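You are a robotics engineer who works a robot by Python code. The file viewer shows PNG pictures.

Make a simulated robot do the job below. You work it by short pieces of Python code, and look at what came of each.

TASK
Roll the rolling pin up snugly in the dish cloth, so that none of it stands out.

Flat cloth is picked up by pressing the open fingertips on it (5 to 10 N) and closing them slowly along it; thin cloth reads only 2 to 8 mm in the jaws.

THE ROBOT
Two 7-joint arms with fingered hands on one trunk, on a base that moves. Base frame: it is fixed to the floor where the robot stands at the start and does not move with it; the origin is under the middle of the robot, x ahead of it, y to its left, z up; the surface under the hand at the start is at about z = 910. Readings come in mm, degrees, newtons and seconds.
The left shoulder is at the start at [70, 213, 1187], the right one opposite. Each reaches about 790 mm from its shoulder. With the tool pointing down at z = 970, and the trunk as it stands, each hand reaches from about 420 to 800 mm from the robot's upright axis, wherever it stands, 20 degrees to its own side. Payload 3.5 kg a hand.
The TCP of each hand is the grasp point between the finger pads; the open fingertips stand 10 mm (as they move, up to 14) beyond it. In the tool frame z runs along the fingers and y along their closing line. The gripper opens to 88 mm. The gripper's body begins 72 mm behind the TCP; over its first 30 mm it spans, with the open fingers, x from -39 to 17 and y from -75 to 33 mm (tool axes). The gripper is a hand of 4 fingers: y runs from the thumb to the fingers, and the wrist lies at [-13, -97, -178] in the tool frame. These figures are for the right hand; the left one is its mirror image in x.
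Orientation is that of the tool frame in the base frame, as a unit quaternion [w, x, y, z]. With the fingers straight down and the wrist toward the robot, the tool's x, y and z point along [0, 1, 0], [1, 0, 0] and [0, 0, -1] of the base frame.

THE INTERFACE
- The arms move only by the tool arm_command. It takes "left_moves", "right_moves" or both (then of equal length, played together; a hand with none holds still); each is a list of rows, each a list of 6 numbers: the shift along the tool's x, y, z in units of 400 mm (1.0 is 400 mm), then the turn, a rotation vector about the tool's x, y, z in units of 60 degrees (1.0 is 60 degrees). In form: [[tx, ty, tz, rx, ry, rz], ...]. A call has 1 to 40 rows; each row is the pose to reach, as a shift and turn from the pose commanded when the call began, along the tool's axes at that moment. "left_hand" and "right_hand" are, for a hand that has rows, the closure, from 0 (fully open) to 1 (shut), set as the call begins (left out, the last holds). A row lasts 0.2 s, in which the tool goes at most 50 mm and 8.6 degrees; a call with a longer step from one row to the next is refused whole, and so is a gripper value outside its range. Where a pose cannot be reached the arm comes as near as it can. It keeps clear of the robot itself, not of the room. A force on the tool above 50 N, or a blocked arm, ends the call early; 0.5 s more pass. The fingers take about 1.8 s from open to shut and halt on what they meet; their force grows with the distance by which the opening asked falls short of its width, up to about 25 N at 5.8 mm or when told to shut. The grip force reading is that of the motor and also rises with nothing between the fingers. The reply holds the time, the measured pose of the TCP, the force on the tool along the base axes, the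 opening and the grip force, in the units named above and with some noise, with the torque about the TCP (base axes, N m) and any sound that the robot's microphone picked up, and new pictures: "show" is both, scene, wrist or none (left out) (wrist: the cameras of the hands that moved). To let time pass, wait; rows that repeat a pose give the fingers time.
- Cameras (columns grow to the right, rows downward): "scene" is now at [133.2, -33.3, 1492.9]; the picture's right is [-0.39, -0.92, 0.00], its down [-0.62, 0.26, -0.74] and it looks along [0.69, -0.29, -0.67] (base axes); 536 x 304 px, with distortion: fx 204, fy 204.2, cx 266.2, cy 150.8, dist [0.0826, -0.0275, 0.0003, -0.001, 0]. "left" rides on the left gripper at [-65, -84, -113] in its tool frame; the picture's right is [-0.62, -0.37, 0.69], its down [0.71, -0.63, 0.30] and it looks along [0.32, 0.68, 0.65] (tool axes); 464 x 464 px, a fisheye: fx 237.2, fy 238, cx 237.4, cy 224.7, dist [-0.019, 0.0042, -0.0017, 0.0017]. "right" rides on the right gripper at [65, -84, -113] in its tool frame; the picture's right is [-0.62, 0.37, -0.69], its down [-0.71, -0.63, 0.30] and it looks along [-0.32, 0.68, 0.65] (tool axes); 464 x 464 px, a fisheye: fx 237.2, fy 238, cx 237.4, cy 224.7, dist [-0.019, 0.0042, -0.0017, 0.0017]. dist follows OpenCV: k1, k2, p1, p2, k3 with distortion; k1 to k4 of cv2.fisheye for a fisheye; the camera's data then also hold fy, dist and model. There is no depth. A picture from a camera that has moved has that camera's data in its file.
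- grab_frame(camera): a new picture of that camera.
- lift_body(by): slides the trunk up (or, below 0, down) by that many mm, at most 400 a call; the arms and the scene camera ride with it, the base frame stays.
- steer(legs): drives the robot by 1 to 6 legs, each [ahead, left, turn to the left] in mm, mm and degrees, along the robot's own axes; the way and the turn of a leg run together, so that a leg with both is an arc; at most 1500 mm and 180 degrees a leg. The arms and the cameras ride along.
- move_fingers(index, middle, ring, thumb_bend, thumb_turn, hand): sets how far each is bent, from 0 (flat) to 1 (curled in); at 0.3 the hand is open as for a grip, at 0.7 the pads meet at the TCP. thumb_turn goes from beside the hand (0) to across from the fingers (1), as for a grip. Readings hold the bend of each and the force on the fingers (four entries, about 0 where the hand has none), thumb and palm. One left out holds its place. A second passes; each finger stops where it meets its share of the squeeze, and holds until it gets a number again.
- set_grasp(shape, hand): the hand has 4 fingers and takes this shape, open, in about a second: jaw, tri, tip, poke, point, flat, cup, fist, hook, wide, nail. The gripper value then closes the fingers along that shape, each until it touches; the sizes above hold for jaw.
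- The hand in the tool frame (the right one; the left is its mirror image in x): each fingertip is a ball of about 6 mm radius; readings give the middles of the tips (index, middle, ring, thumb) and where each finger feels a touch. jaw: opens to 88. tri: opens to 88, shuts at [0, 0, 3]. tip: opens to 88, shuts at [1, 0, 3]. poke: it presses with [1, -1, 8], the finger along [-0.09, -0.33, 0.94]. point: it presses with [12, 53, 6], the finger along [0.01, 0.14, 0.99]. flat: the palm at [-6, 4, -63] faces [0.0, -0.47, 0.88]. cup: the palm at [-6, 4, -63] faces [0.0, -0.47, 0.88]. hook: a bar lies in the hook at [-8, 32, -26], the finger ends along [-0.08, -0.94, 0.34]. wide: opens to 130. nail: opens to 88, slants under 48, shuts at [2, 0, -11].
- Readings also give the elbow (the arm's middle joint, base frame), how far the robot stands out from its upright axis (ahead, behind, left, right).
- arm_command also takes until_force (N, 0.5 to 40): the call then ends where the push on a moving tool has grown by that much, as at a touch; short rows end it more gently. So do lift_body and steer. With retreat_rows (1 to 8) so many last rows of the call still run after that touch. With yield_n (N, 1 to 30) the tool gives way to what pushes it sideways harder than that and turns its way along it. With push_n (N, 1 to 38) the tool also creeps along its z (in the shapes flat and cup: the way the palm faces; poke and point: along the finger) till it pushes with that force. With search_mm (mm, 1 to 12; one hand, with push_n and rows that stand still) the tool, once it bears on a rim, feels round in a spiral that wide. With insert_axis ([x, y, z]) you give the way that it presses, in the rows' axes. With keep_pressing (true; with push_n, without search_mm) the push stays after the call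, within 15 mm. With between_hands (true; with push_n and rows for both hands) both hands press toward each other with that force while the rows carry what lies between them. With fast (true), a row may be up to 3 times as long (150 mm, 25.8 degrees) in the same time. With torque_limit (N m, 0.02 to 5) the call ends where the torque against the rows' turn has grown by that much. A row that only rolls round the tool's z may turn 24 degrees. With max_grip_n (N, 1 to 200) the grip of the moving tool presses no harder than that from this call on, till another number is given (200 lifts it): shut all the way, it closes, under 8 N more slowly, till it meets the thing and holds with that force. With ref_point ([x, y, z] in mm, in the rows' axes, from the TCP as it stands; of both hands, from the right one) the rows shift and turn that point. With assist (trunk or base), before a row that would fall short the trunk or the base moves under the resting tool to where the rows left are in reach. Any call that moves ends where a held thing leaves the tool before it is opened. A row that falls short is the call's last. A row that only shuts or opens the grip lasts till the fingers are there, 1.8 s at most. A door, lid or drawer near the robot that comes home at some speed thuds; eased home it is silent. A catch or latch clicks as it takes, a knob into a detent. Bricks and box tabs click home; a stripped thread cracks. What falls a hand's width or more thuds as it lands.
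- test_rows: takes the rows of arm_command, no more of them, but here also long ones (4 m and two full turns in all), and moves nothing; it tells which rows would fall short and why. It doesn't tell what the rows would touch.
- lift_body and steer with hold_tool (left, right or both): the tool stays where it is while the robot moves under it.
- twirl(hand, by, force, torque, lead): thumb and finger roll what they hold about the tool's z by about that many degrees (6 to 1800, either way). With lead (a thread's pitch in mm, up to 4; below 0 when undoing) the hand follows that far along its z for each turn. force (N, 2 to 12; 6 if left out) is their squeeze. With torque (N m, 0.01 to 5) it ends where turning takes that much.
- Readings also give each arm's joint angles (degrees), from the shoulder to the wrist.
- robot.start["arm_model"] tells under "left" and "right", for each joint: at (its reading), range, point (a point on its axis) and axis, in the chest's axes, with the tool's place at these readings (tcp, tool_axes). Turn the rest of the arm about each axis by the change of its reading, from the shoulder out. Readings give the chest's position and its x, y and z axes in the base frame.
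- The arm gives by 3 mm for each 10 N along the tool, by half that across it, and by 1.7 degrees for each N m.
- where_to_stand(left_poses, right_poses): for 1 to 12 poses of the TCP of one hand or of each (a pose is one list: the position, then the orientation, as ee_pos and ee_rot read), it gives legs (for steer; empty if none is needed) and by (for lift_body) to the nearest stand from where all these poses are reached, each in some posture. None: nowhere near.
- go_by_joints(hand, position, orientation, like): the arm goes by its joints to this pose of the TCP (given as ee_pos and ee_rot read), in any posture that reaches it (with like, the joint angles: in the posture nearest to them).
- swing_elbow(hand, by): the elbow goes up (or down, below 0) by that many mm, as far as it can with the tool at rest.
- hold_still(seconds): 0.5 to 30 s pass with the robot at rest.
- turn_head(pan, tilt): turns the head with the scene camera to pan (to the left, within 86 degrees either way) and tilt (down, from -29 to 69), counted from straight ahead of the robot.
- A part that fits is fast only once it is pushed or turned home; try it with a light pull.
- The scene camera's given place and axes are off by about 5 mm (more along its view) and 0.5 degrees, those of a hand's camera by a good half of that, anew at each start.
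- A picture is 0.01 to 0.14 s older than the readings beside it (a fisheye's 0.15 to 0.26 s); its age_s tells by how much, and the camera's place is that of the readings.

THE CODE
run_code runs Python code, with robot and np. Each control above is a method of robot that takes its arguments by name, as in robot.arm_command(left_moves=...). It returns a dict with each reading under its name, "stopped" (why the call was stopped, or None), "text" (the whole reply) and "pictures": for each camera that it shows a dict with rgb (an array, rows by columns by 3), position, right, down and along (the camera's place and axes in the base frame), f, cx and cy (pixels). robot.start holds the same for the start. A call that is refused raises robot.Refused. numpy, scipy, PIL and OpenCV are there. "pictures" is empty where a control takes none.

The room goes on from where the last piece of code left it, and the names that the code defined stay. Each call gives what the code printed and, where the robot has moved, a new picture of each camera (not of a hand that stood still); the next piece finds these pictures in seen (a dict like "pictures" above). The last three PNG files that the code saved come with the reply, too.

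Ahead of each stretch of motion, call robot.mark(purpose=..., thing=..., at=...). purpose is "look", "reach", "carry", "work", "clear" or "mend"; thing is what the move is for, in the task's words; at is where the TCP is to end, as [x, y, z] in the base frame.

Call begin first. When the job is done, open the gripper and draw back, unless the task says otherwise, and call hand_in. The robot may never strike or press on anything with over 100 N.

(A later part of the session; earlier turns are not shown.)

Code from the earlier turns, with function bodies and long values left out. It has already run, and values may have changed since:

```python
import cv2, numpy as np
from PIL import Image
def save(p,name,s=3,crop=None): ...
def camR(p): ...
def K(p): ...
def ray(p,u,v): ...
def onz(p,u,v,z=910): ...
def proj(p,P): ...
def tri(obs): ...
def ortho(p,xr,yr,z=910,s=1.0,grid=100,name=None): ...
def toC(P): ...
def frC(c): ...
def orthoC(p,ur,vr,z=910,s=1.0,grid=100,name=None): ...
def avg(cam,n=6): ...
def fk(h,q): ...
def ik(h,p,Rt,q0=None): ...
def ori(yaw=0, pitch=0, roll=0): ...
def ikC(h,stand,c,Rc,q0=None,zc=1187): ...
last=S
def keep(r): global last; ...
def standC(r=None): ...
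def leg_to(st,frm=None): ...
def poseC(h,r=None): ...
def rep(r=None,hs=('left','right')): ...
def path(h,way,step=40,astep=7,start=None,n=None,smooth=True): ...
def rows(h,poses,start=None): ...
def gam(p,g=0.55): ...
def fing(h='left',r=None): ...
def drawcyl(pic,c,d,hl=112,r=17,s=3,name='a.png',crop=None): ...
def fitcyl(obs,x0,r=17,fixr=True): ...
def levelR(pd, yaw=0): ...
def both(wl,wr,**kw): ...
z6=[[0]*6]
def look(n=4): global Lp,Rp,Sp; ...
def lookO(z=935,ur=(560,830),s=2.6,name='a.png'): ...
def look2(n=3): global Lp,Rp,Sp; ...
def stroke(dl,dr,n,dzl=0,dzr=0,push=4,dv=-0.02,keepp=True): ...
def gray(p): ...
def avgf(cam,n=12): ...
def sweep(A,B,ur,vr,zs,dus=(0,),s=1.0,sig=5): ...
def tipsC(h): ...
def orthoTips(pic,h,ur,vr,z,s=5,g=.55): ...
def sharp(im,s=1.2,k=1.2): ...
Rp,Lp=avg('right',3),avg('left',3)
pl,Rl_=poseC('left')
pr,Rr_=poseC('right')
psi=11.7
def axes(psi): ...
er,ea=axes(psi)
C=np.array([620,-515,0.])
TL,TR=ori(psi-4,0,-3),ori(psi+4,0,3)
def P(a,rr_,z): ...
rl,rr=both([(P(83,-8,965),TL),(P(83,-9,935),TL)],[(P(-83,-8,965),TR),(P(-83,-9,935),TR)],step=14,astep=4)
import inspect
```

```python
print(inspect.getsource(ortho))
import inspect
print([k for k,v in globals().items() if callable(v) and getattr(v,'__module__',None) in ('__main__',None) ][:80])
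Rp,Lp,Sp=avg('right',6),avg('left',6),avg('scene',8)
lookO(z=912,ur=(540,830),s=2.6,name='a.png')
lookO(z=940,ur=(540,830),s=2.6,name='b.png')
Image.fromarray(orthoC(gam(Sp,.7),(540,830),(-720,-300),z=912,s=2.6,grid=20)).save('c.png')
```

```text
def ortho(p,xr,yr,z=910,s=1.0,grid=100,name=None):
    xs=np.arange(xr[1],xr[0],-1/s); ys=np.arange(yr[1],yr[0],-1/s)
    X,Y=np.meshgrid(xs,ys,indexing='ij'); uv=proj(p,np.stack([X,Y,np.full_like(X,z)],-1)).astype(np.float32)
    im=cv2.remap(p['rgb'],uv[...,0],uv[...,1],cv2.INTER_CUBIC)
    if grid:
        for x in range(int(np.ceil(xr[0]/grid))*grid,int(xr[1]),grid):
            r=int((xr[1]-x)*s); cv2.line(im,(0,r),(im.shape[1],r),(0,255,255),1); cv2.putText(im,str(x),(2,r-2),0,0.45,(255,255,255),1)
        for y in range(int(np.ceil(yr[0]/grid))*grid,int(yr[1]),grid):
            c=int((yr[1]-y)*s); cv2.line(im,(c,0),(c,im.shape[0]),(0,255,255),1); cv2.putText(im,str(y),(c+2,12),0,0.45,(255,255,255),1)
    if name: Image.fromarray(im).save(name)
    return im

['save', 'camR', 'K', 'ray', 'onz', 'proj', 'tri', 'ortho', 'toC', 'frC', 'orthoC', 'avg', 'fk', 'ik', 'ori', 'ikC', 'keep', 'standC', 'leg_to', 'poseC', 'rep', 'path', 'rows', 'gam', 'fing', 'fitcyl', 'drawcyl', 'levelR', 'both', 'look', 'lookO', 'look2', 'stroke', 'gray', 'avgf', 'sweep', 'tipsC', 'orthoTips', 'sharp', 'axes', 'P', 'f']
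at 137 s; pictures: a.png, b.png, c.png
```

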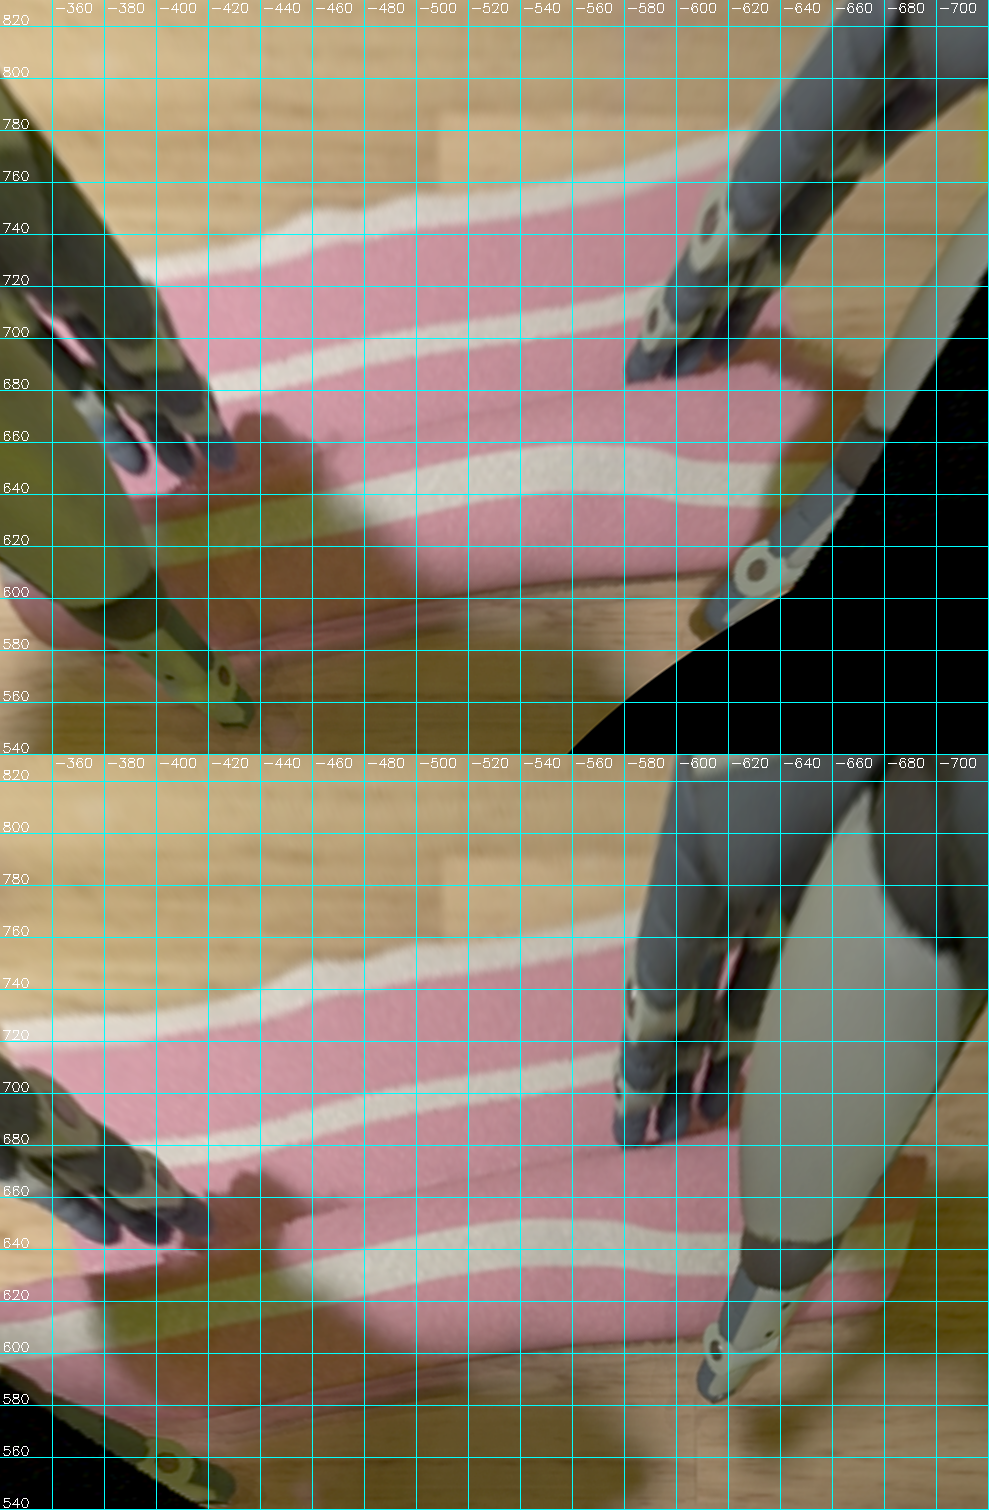

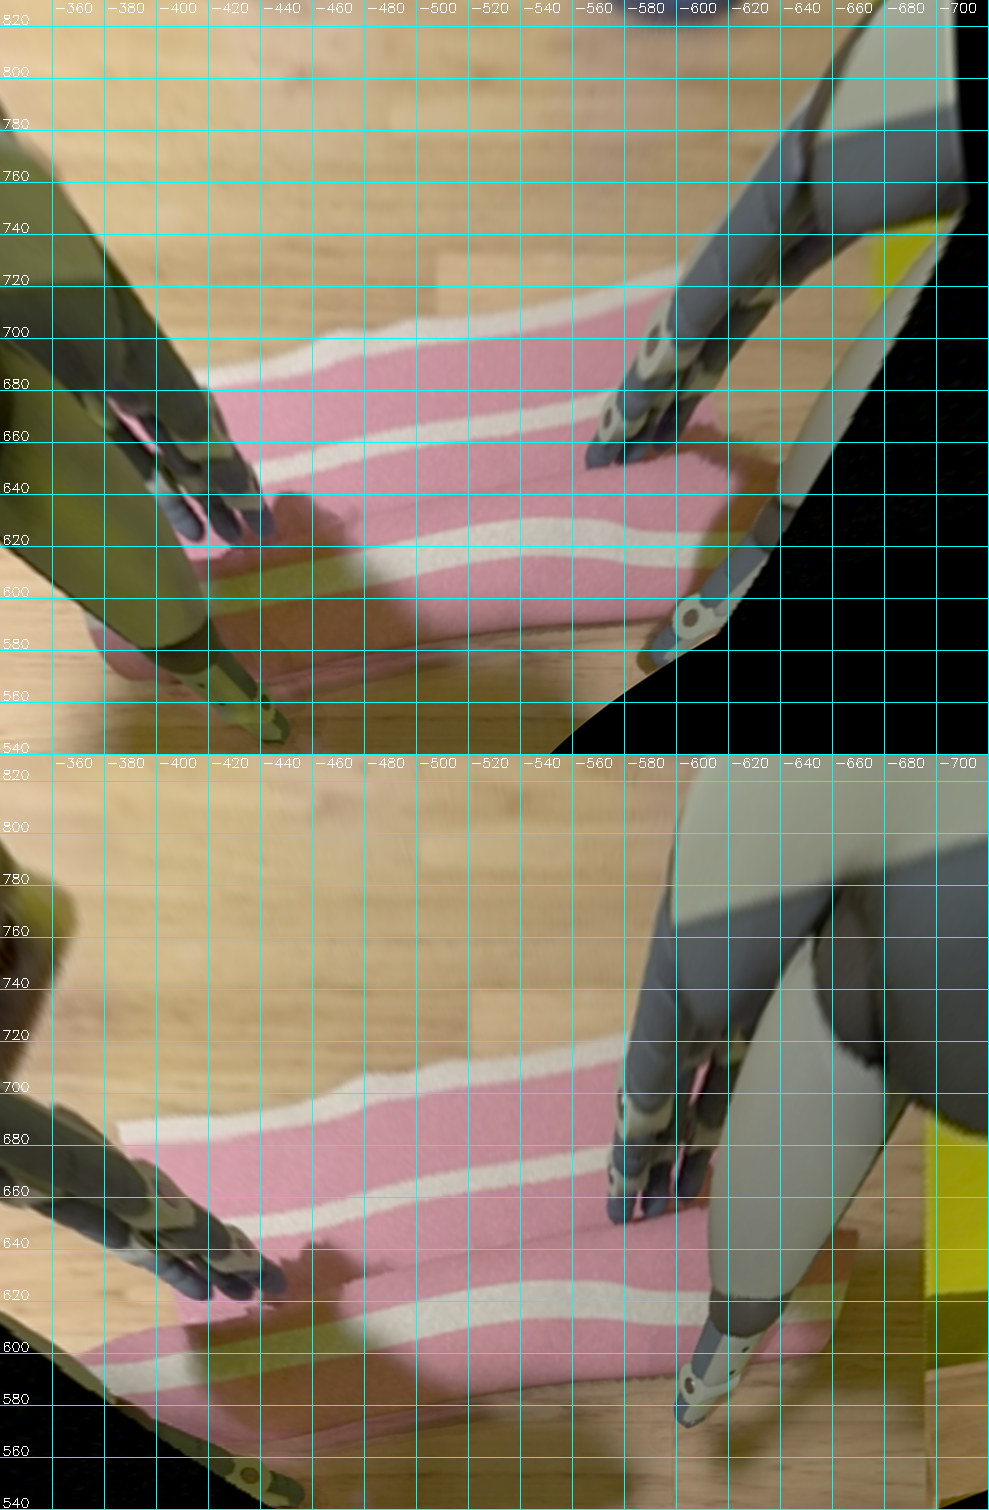

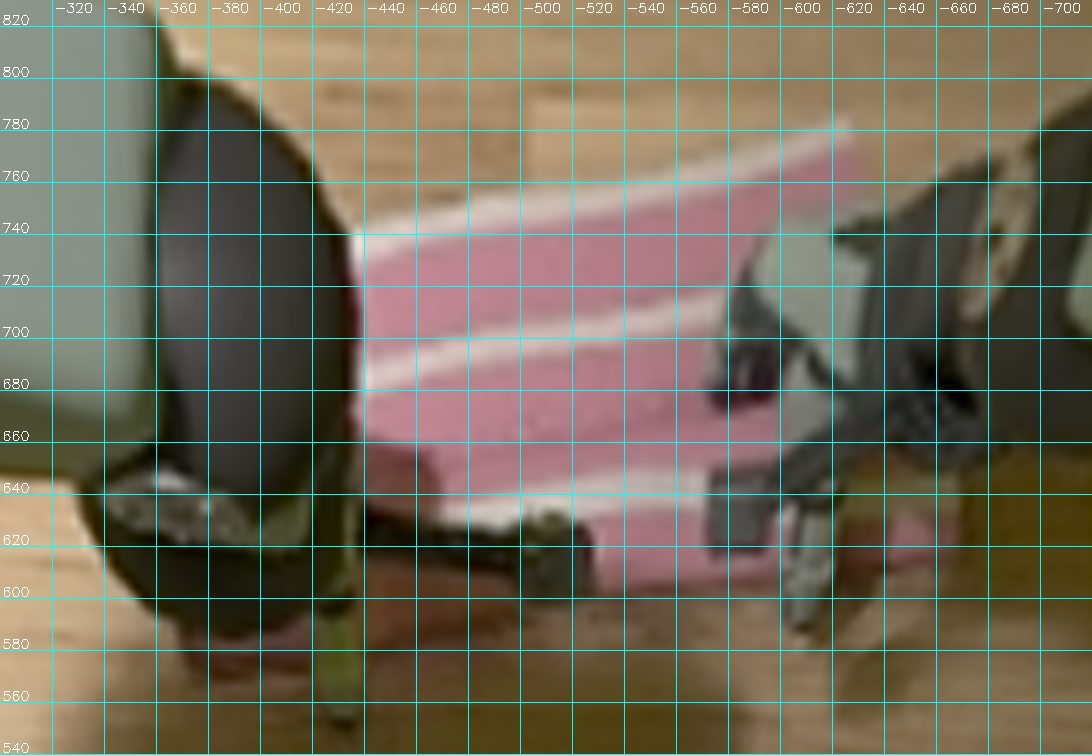

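```python
robot.mark(purpose='work',thing='dish cloth',at=frC(P(83,-31,925)).tolist())
rl,rr=both([(P(83,-11,926.5),TL),(P(83,-31,925),TL)],[(P(-83,-11,927),TR),(P(-83,-38,925.5),TR)],step=4.5,astep=4)
print(len(rl))
r=keep(robot.arm_command(left_moves=rl,right_moves=rr,until_force=5)); rep(); fing('left'); fing('right')
print(tipsC('left').round(1)); print(tipsC('right').round(1))
look2()
```

```text
12
t 140.0 stopped None stand [  71.  -487.9   -0.4] chest z 1185.7
left pos [ 573.4 -441.1  926.9] ypr [ 7.8  0.2 -2.8] F [ 0.1 -0.8 -0.3] T [0.0, 0.02, 0.01] open 77.7 grip 0.0 ff [0.1, 0.0, 0.0, 0.0, 0.0, 0.0] elbow [ 410.  -273.1 1318.3]
right pos [ 599.7 -604.   925.3] ypr [15.8  0.4  3. ] F [ 0.3 -0.2  0.5] T [-0.01, -0.03, 0.0] open 77.3 grip 0.0 ff [0.1, 0.0, 0.1, 0.0, 0.0, 0.1] elbow [ 383.7 -771.  1341.8]
['left_ft_torque: [0.01, 0.02, 0.01]', 'left_opening: 77.7', 'left_grasp_force: 0.0', 'left_bend: [0.35, 0.36, 0.36, 0.33, 0.98]', 'left_finger forces: [0.1, 0.0, 0.0, 0.0, 0.0, 0.0]', 'left_fingertips: [[-6.2, 44.6, 4.2], [8.8, 43.9, 3.3], [23.5, 43.1, 0.8], [-0.4, -44.2, 2.3]]']
['right_ft_torque: [-0.02, -0.02, 0.0]', 'right_opening: 77.3', 'right_grasp_force: 0.0', 'right_bend: [0.36, 0.36, 0.36, 0.34, 0.98]', 'right_finger forces: [0.1, 0.0, 0.1, 0.0, 0.0, 0.1]', 'right_fingertips: [[4.3, 44.7, 4.0], [-9.3, 42.9, 5.2], [-22.5, 44.2, -1.0], [-0.6, -44.5, 3.1]]']
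[[ 618.4 -441.4  923.2]
 [ 615.7 -426.6  923.4]
 [ 612.9 -412.1  925.1]
 [ 529.7 -447.6  924.4]]
[[ 641.5 -587.5  921.9]
 [ 643.5 -601.   919.9]
 [ 648.4 -613.6  925.4]
 [ 557.  -616.5  921.8]]
at 140 s; pictures: scene, right, left, a.png, b.png, c.png
```

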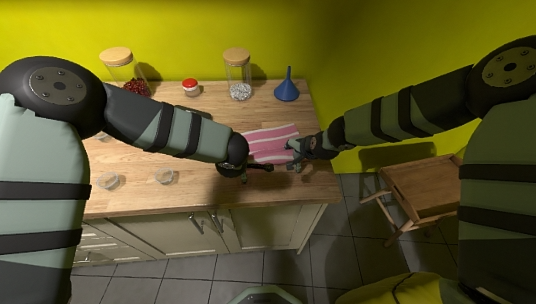

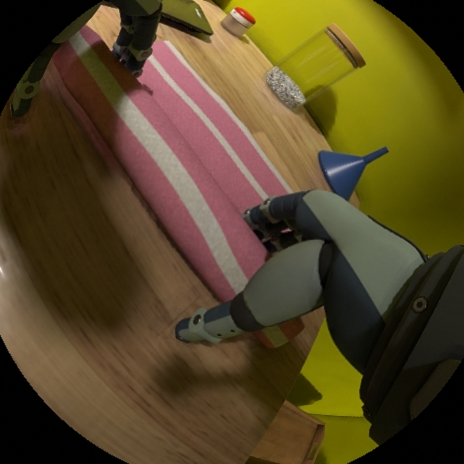

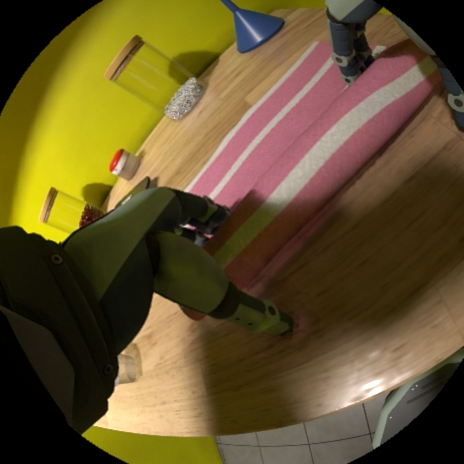

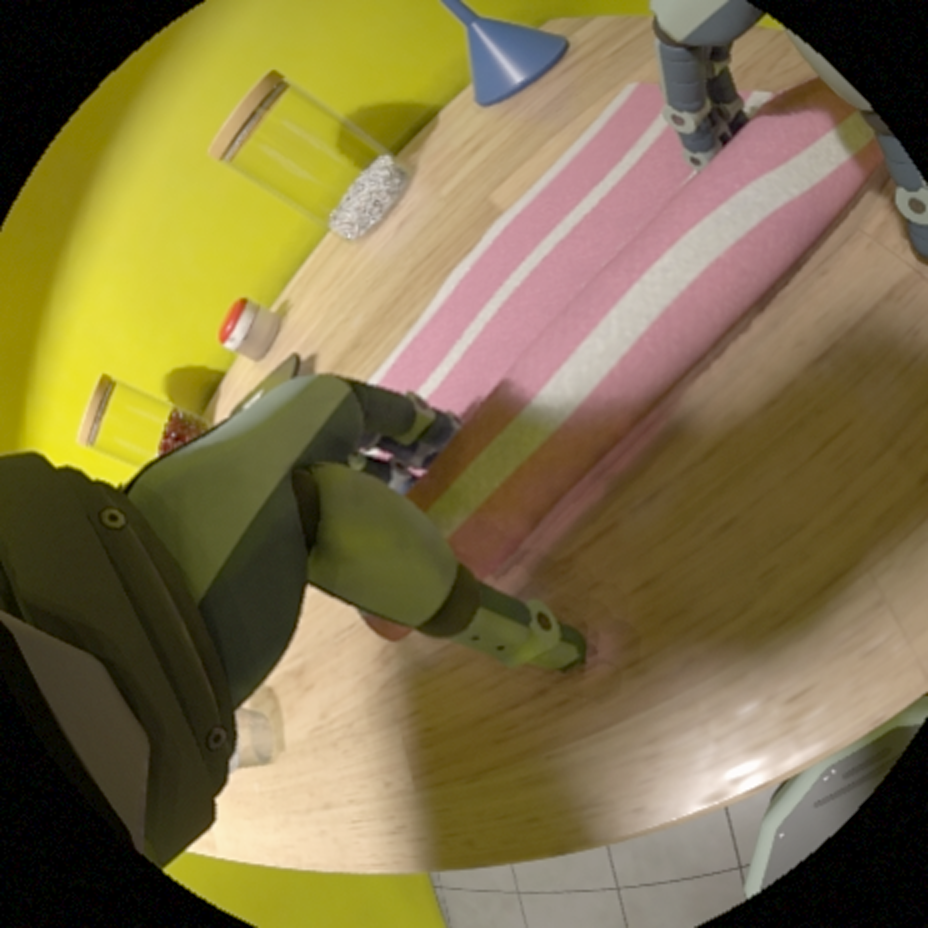

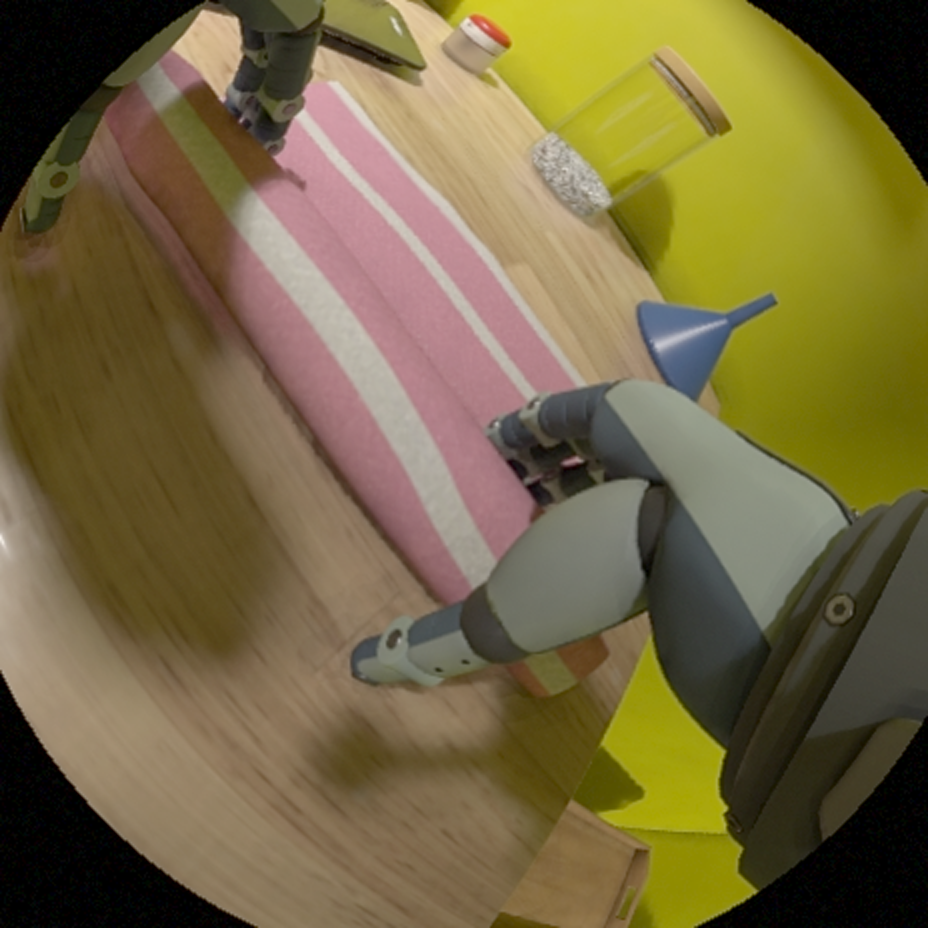

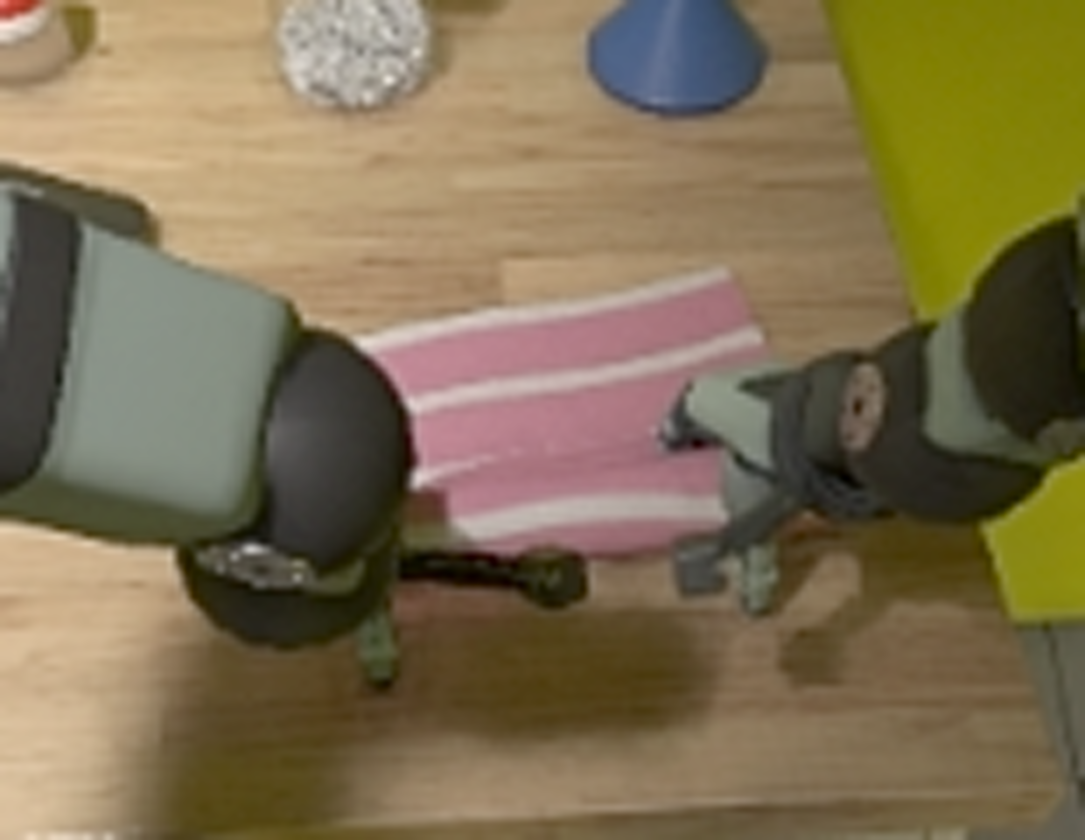

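```python
Rp,Lp,Sp=avg('right',6),avg('left',6),avg('scene',10)
lookO(z=912,ur=(520,810),s=2.6,name='a.png')
Image.fromarray(orthoC(gam(Sp,.7),(520,810),(-720,-300),z=912,s=2.6,grid=20)).save('b.png')
a=gam(Lp,.6)['rgb'][10:190,260:464]; b=gam(Rp,.6)['rgb'][10:190,20:224]
Image.fromarray(np.hstack([a,b])).resize((408*4,180*4),Image.BICUBIC).save('c.png')
```

```text
at 140 s; pictures: a.png, b.png, c.png
```

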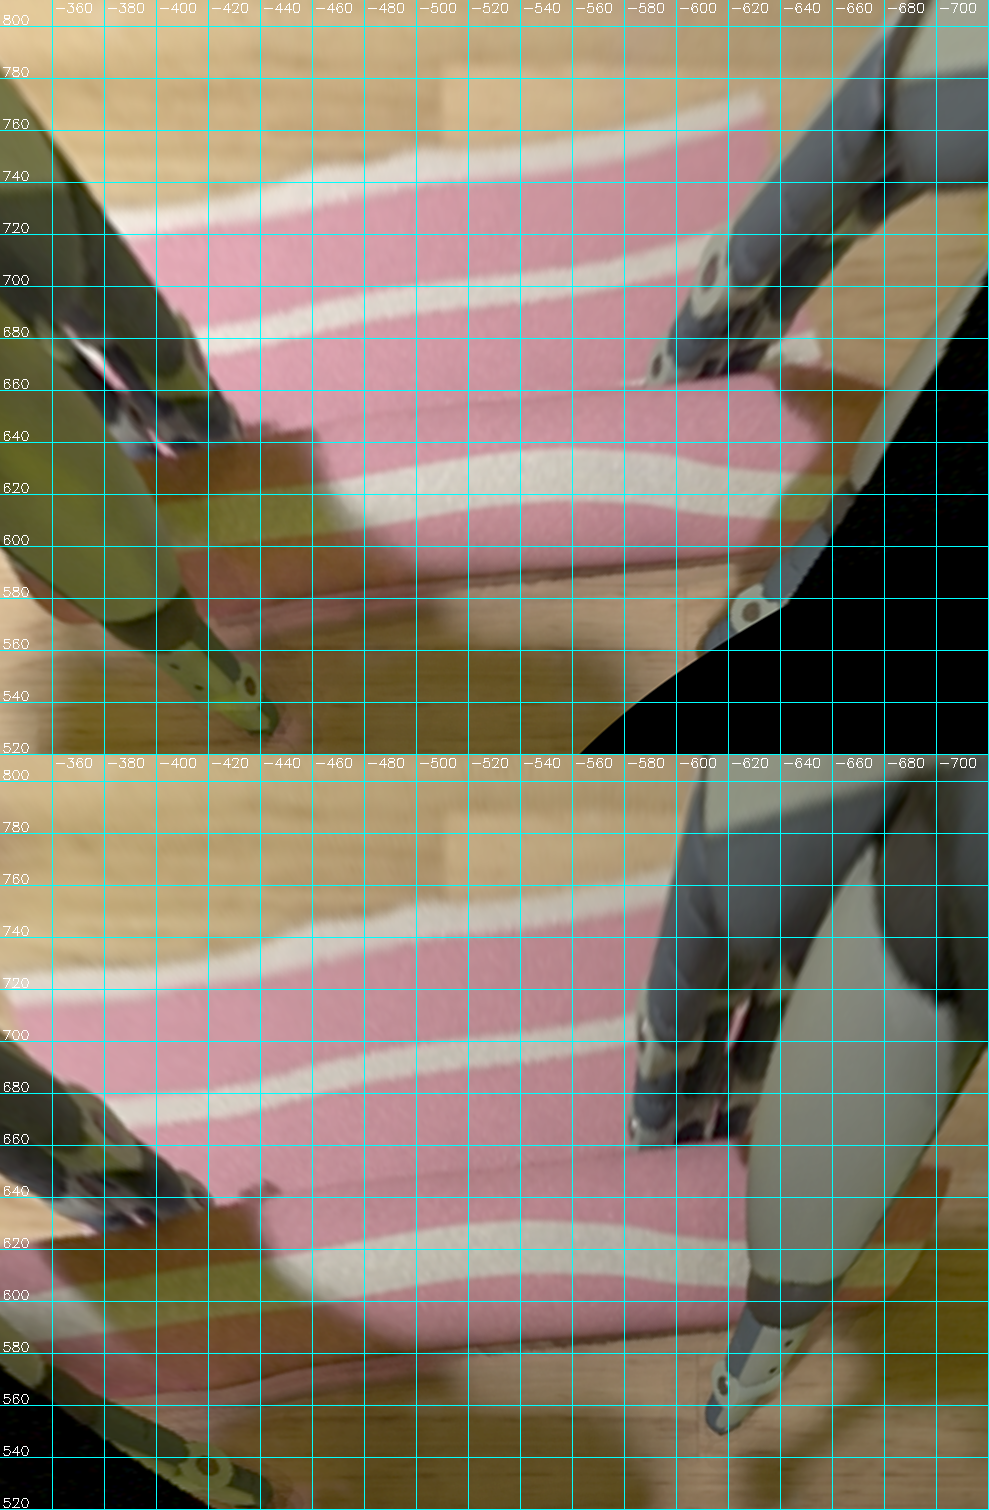

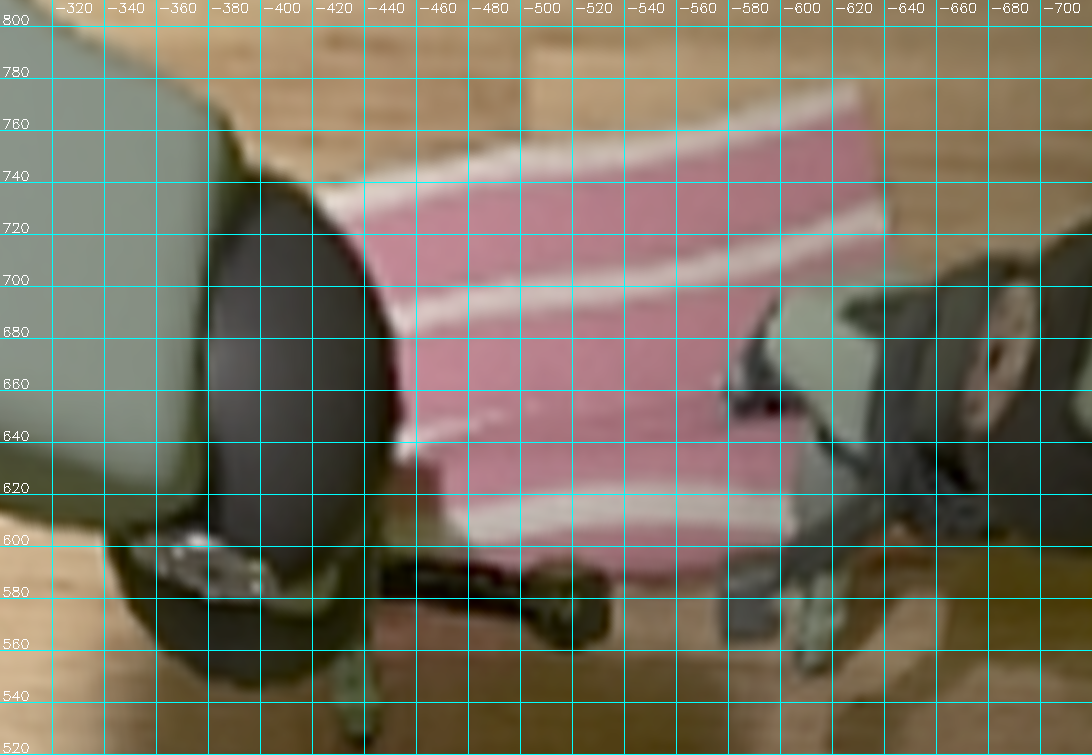

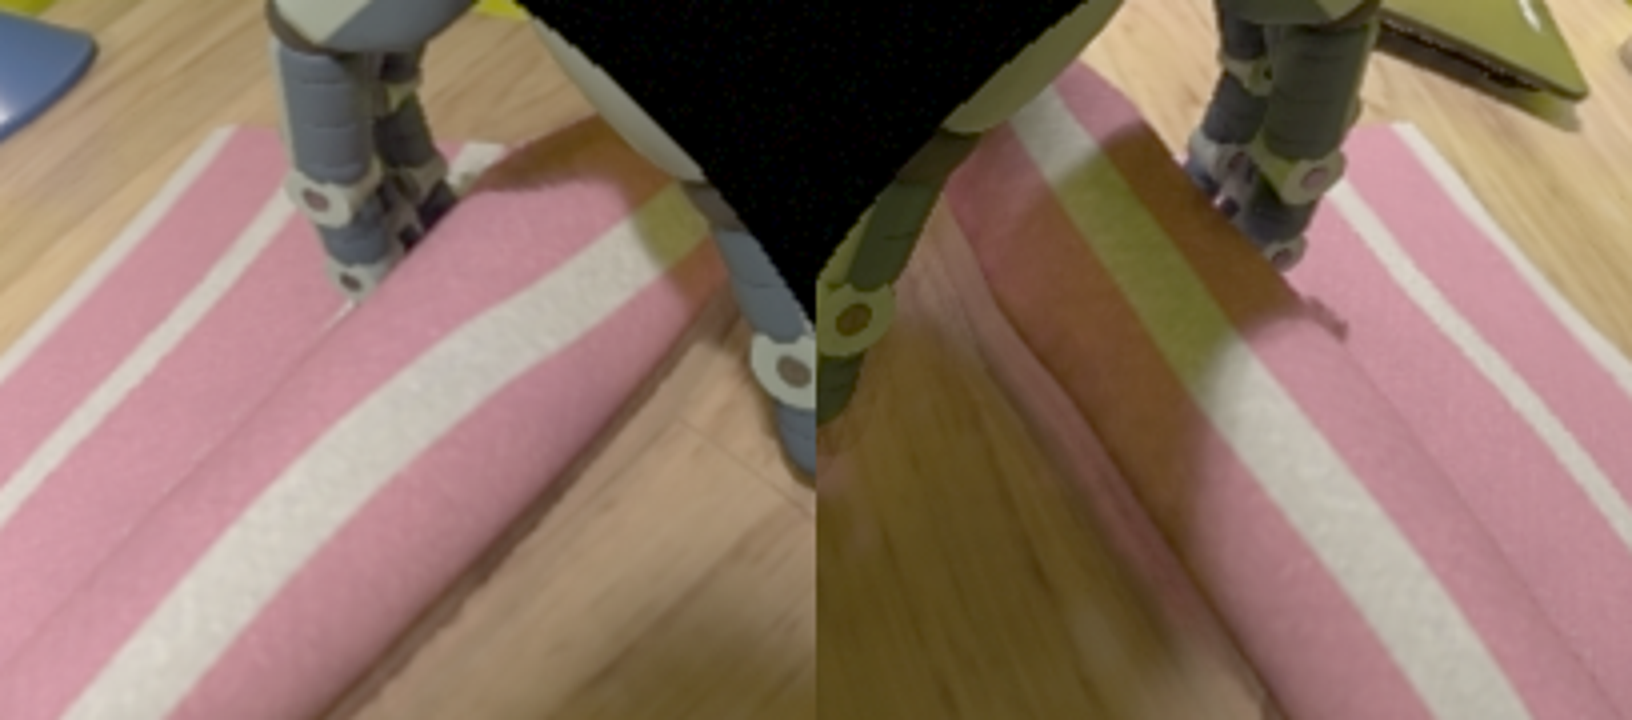

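```python
psi=9.5; er,ea=axes(psi); C=np.array([605.,-517.5,0])
FL=ori(psi-7,26,0); FR=ori(psi+7,26,0)
def rel(p): p=np.asarray(p)-C; return np.array([p@ea,p@er,p[2]])
print(rel(poseC('left')[0]),rel(poseC('right')[0]))
wl=[(P(81,-14,931),ori(7.5,0,-3)),(P(80,-12,949),ori(6,6,-2)),(P(79,-23,963),ori(4,17,-1)),(P(78,-38,965),FL)]
wr=[(P(-83,-14,930),ori(15.8,0,3)),(P(-81,-12,949),ori(16,6,2)),(P(-79,-23,963),ori(16.3,17,1)),(P(-78,-38,965),FR)]
for h,w in (('left',wl),('right',wr)):
    ps=path(h,w,step=14,astep=6); T=np.array(last[h+'_fingertips'])
    print(h,len(ps),[round(min(np.hypot(*(rel(p+Rm@t)[1:]-[0,930])) for t in T)-26,1) for p,Rm in ps], min((p+Rm@T[3])[2] for p,Rm in ps))
rl,rr=both(wl,wr,step=14,astep=6)
print(robot.test_rows(left_moves=rl,right_moves=rr)['text'][:400])
robot.mark(purpose='reach',thing='rolling pin in the dish cloth',at=frC(P(78,-38,965)).tolist())
r=keep(robot.arm_command(left_moves=rl,right_moves=rr)); rep()
keep(robot.set_grasp(shape='flat',hand='left')); keep(robot.set_grasp(shape='flat',hand='right')); rep()
for h in ('left','right'): print(np.array([rel(t) for t in tipsC(h)]).round(1))
look2()
```

```text
[ 80.6 -18.6 926.9] [-84.4 -19.5 925.3]
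left 8 [np.float64(4.0), np.float64(7.0), np.float64(12.3), np.float64(16.6), np.float64(19.8), np.float64(21.7), np.float64(23.3), np.float64(24.9)] 928.9559328367696
right 8 [np.float64(4.1), np.float64(5.5), np.float64(10.3), np.float64(14.9), np.float64(18.3), np.float64(20.2), np.float64(21.8), np.float64(23.3)] 926.389598128628
every row is in reach
left fingertips at the last pose, as now bent (base frame): [[395.0, -634.0, 979.0], [398.0, -619.0, 980.0], [402.0, -606.0, 982.0], [321.0, -603.0, 942.0]]
right fingertips at the last pose, as now bent (base frame): [[368.0, -766.0, 981.0], [366.0, -780.0, 980.0], [364.0, -793.0, 984.0], [288.0, -765.0, 943.0]]
t 143.0 stopped None stand [  71.  -487.9   -0.4] chest z 1186.0
left pos [ 553.7 -447.7  963.9] ypr [ 2.6 25.5  0.2] F [-0.5 -0.4  0.4] T [-0.04, 0.01, -0.02] open 77.7 grip 0.0 ff [0.0, 0.0, 0.0, 0.0, 0.0, 0.1] elbow [ 381.1 -382.2 1326.8]
right pos [ 578.9 -600.9  964.7] ypr [16.7 25.7 -0.2] F [0.2 0.5 0.6] T [0.01, 0.04, -0.01] open 77.3 grip 0.1 ff [0.0, 0.0, 0.0, 0.1, 0.0, 0.1] elbow [ 374.2 -811.6 1332. ]
t 144.8 stopped None stand [  71.  -487.9   -0.4] chest z 1186.0
left pos [ 553.5 -447.7  964.2] ypr [ 2.6 25.5  0.2] F [0.3 0.4 0.3] T [0.0, 0.02, 0.02] open 80.5 grip 0.1 ff [0.0, 0.0, 0.0, 0.0, 0.0, 0.0] elbow [ 381.1 -382.2 1326.8]
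right pos [ 578.7 -600.8  964.7] ypr [16.7 25.7 -0.2] F [-0.1  0.8 -0.1] T [0.01, 0.0, 0.0] open 80.8 grip 0.1 ff [0.0, 0.0, 0.1, 0.0, 0.0, 0.0] elbow [ 374.2 -811.6 1332. ]
[[  59.5   23.2 1017.6]
 [  77.7   34.4 1017.3]
 [  97.2   28.7 1018.3]
 [  39.5  -18.4 1019.9]]
[[ -60.2   21.7 1014.3]
 [ -78.    32.2 1012.1]
 [ -97.    27.2 1014.2]
 [ -33.9  -21.9 1016.7]]
at 145 s; pictures: scene, right, left, a.png, b.png, c.png
```

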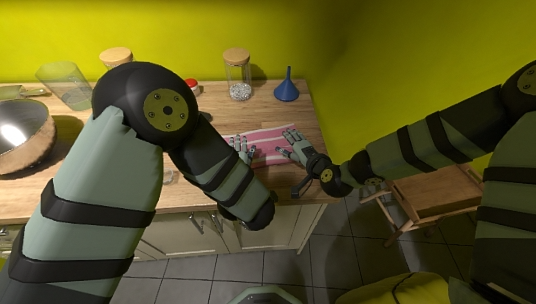

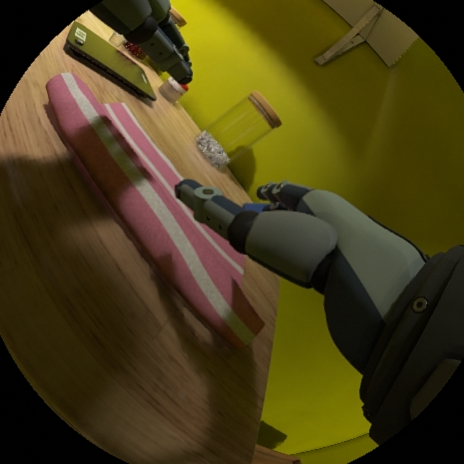

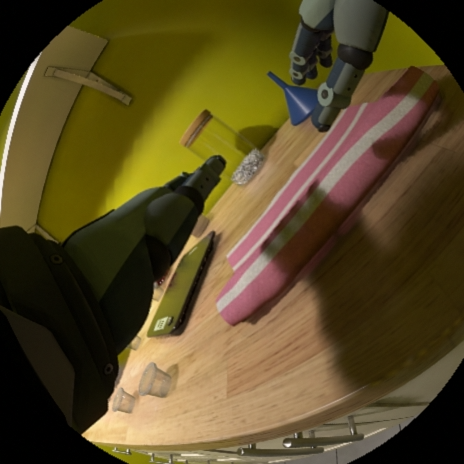

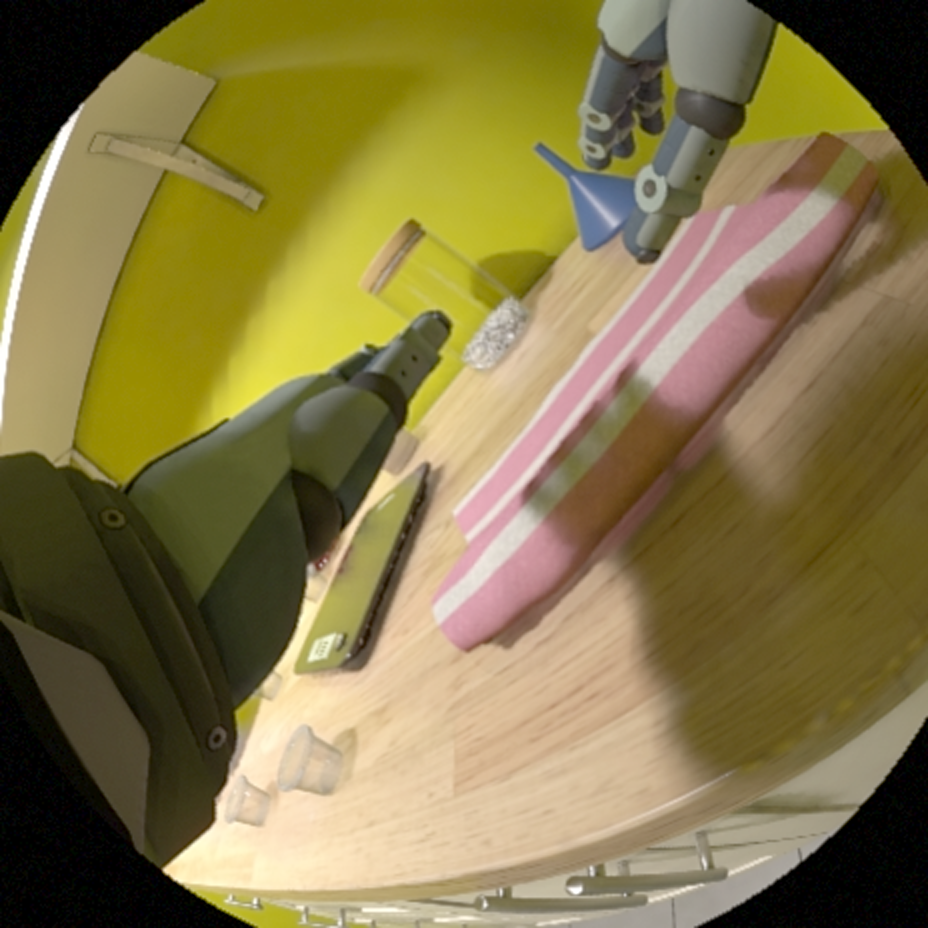

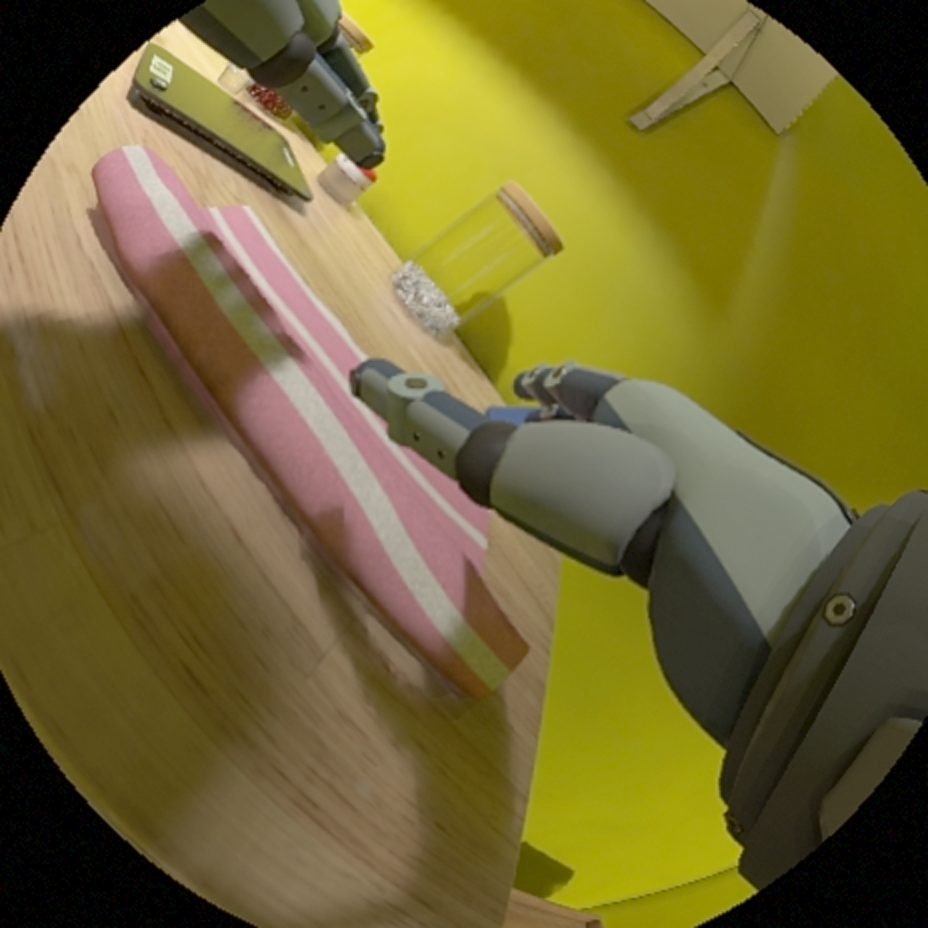

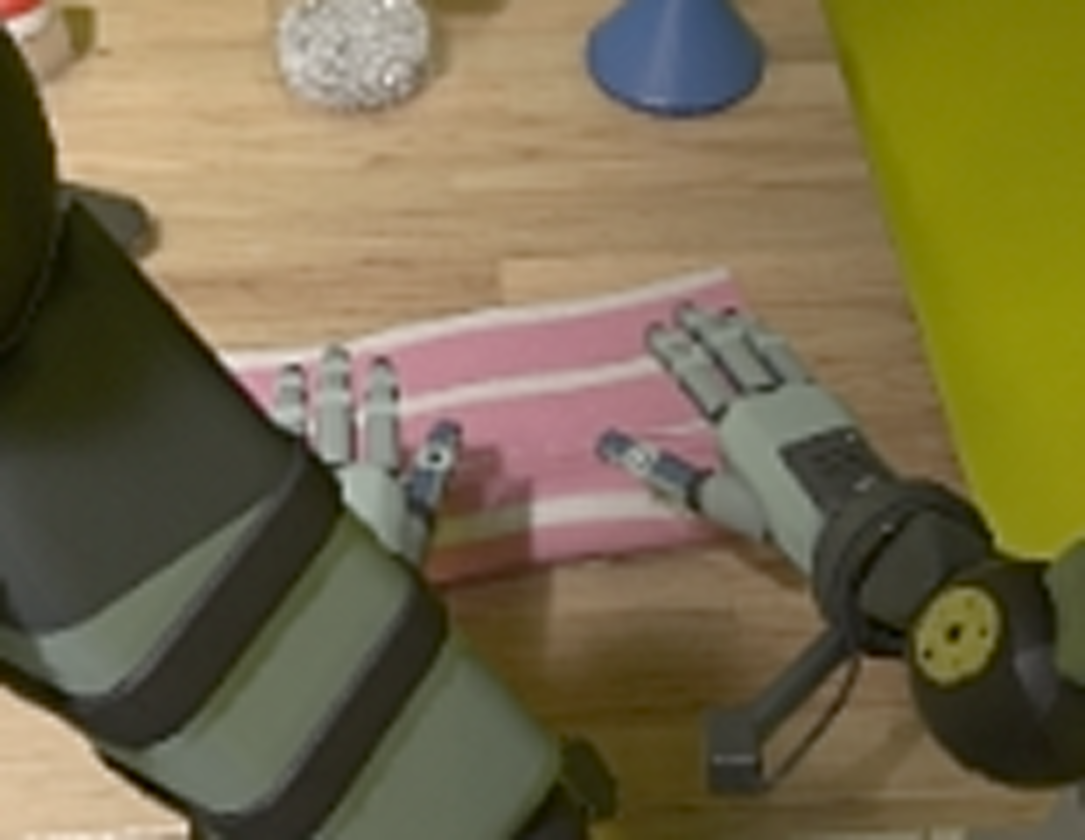

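```python
print(last['left_bend'],last['right_bend'])
robot.mark(purpose='reach',thing='rolling pin in the dish cloth',at=frC(P(78,-34,896)).tolist())
rl,rr=both([(P(78,-34,906),FL)],[(P(-78,-34,908),FR)],step=18)
r=keep(robot.arm_command(left_moves=rl,right_moves=rr)); rep()
r=keep(robot.arm_command(left_moves=z6*5,right_moves=z6*5,push_n=3,keep_pressing=True)); rep(); fing('left'); fing('right')
for h in ('left','right'): print(rel(poseC(h)[0]).round(1)); print(np.array([rel(t) for t in tipsC(h)]).round(1))
look2()
```

```text
[0.0, 0.0, 0.0, 0.32, 0.0] [0.04, 0.04, 0.04, 0.34, 0.19]
t 146.6 stopped None stand [  71.  -487.9   -0.4] chest z 1185.8
left pos [ 560.2 -444.9  907.1] ypr [ 2.7 26.2 -0.4] F [-0.3  0.1  0.5] T [0.02, 0.02, 0.0] open 80.5 grip 0.0 ff [0.0, 0.0, 0.0, 0.0, 0.0, 0.0] elbow [ 399.7 -399.5 1265. ]
right pos [ 585.6 -598.2  908. ] ypr [16.5 26.3  0.1] F [-0.2 -0.4  0.2] T [0.03, -0.01, 0.0] open 80.8 grip 0.1 ff [0.0, 0.0, 0.1, 0.0, 0.0, 0.1] elbow [ 405.2 -801.5 1278.7]
t 148.0 stopped None stand [  71.  -487.9   -0.4] chest z 1185.8
left pos [ 559.7 -444.5  900.3] ypr [ 2.7 26.2 -0.4] F [0.2 0.7 0.9] T [-0.01, -0.03, 0.02] open 80.5 grip 0.0 ff [0.0, 0.0, 0.0, 0.0, 0.1, 0.0] elbow [ 403.6 -399.9 1260.7]
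right pos [ 585.2 -598.7  903.5] ypr [16.5 26.2  0.3] F [0.2 0.6 0.5] T [0.0, 0.02, 0.02] open 80.8 grip 0.2 ff [0.1, 0.0, 0.1, 0.0, 0.0, 0.0] elbow [ 411.2 -798.3 1274.4]
['left_mean force: [0.13, 0.16, 0.13]', 'left_ft_torque: [-0.02, -0.02, 0.02]', 'left_opening: 80.5', 'left_grasp_force: 0.0', 'left_bend: [0.0, 0.0, 0.0, 0.7, 0.0]', 'left_finger forces: [0.0, 0.0, 0.0, 0.0, 0.1, 0.0]', 'left_fingertips: [[-10.2, 80.9, -20.7], [9.2, 88.8, -16.5], [27.9, 82.0, -20.8], [-34.5, 48.0, -40.0]]']
['right_mean force: [-0.14, -0.13, -0.2]', 'right_ft_torque: [0.01, 0.02, 0.02]', 'right_opening: 80.8', 'right_grasp_force: 0.2', 'right_bend: [0.0, 0.0, 0.0, 0.32, 0.0]', 'right_finger forces: [0.1, 0.0, 0.1, 0.0, 0.0, 0.0]', 'right_fingertips: [[10.0, 80.7, -21.1], [-9.0, 89.4, -16.5], [-27.8, 82.3, -20.0], [34.2, 47.6, -39.6]]']
[ 79.5 -32.7 900.3]
[[ 62.1  29.1 954.7]
 [ 80.2  40.3 954.3]
 [ 99.8  34.7 955. ]
 [ 42.6 -11.6 957.6]]
[-76.9 -32.9 903.5]
[[-59.3  28.5 958.1]
 [-77.   40.6 957.8]
 [-96.6  35.1 957.7]
 [-40.  -12.1 960.2]]
at 148 s; pictures: scene, right, left, a.png, b.png, c.png
```

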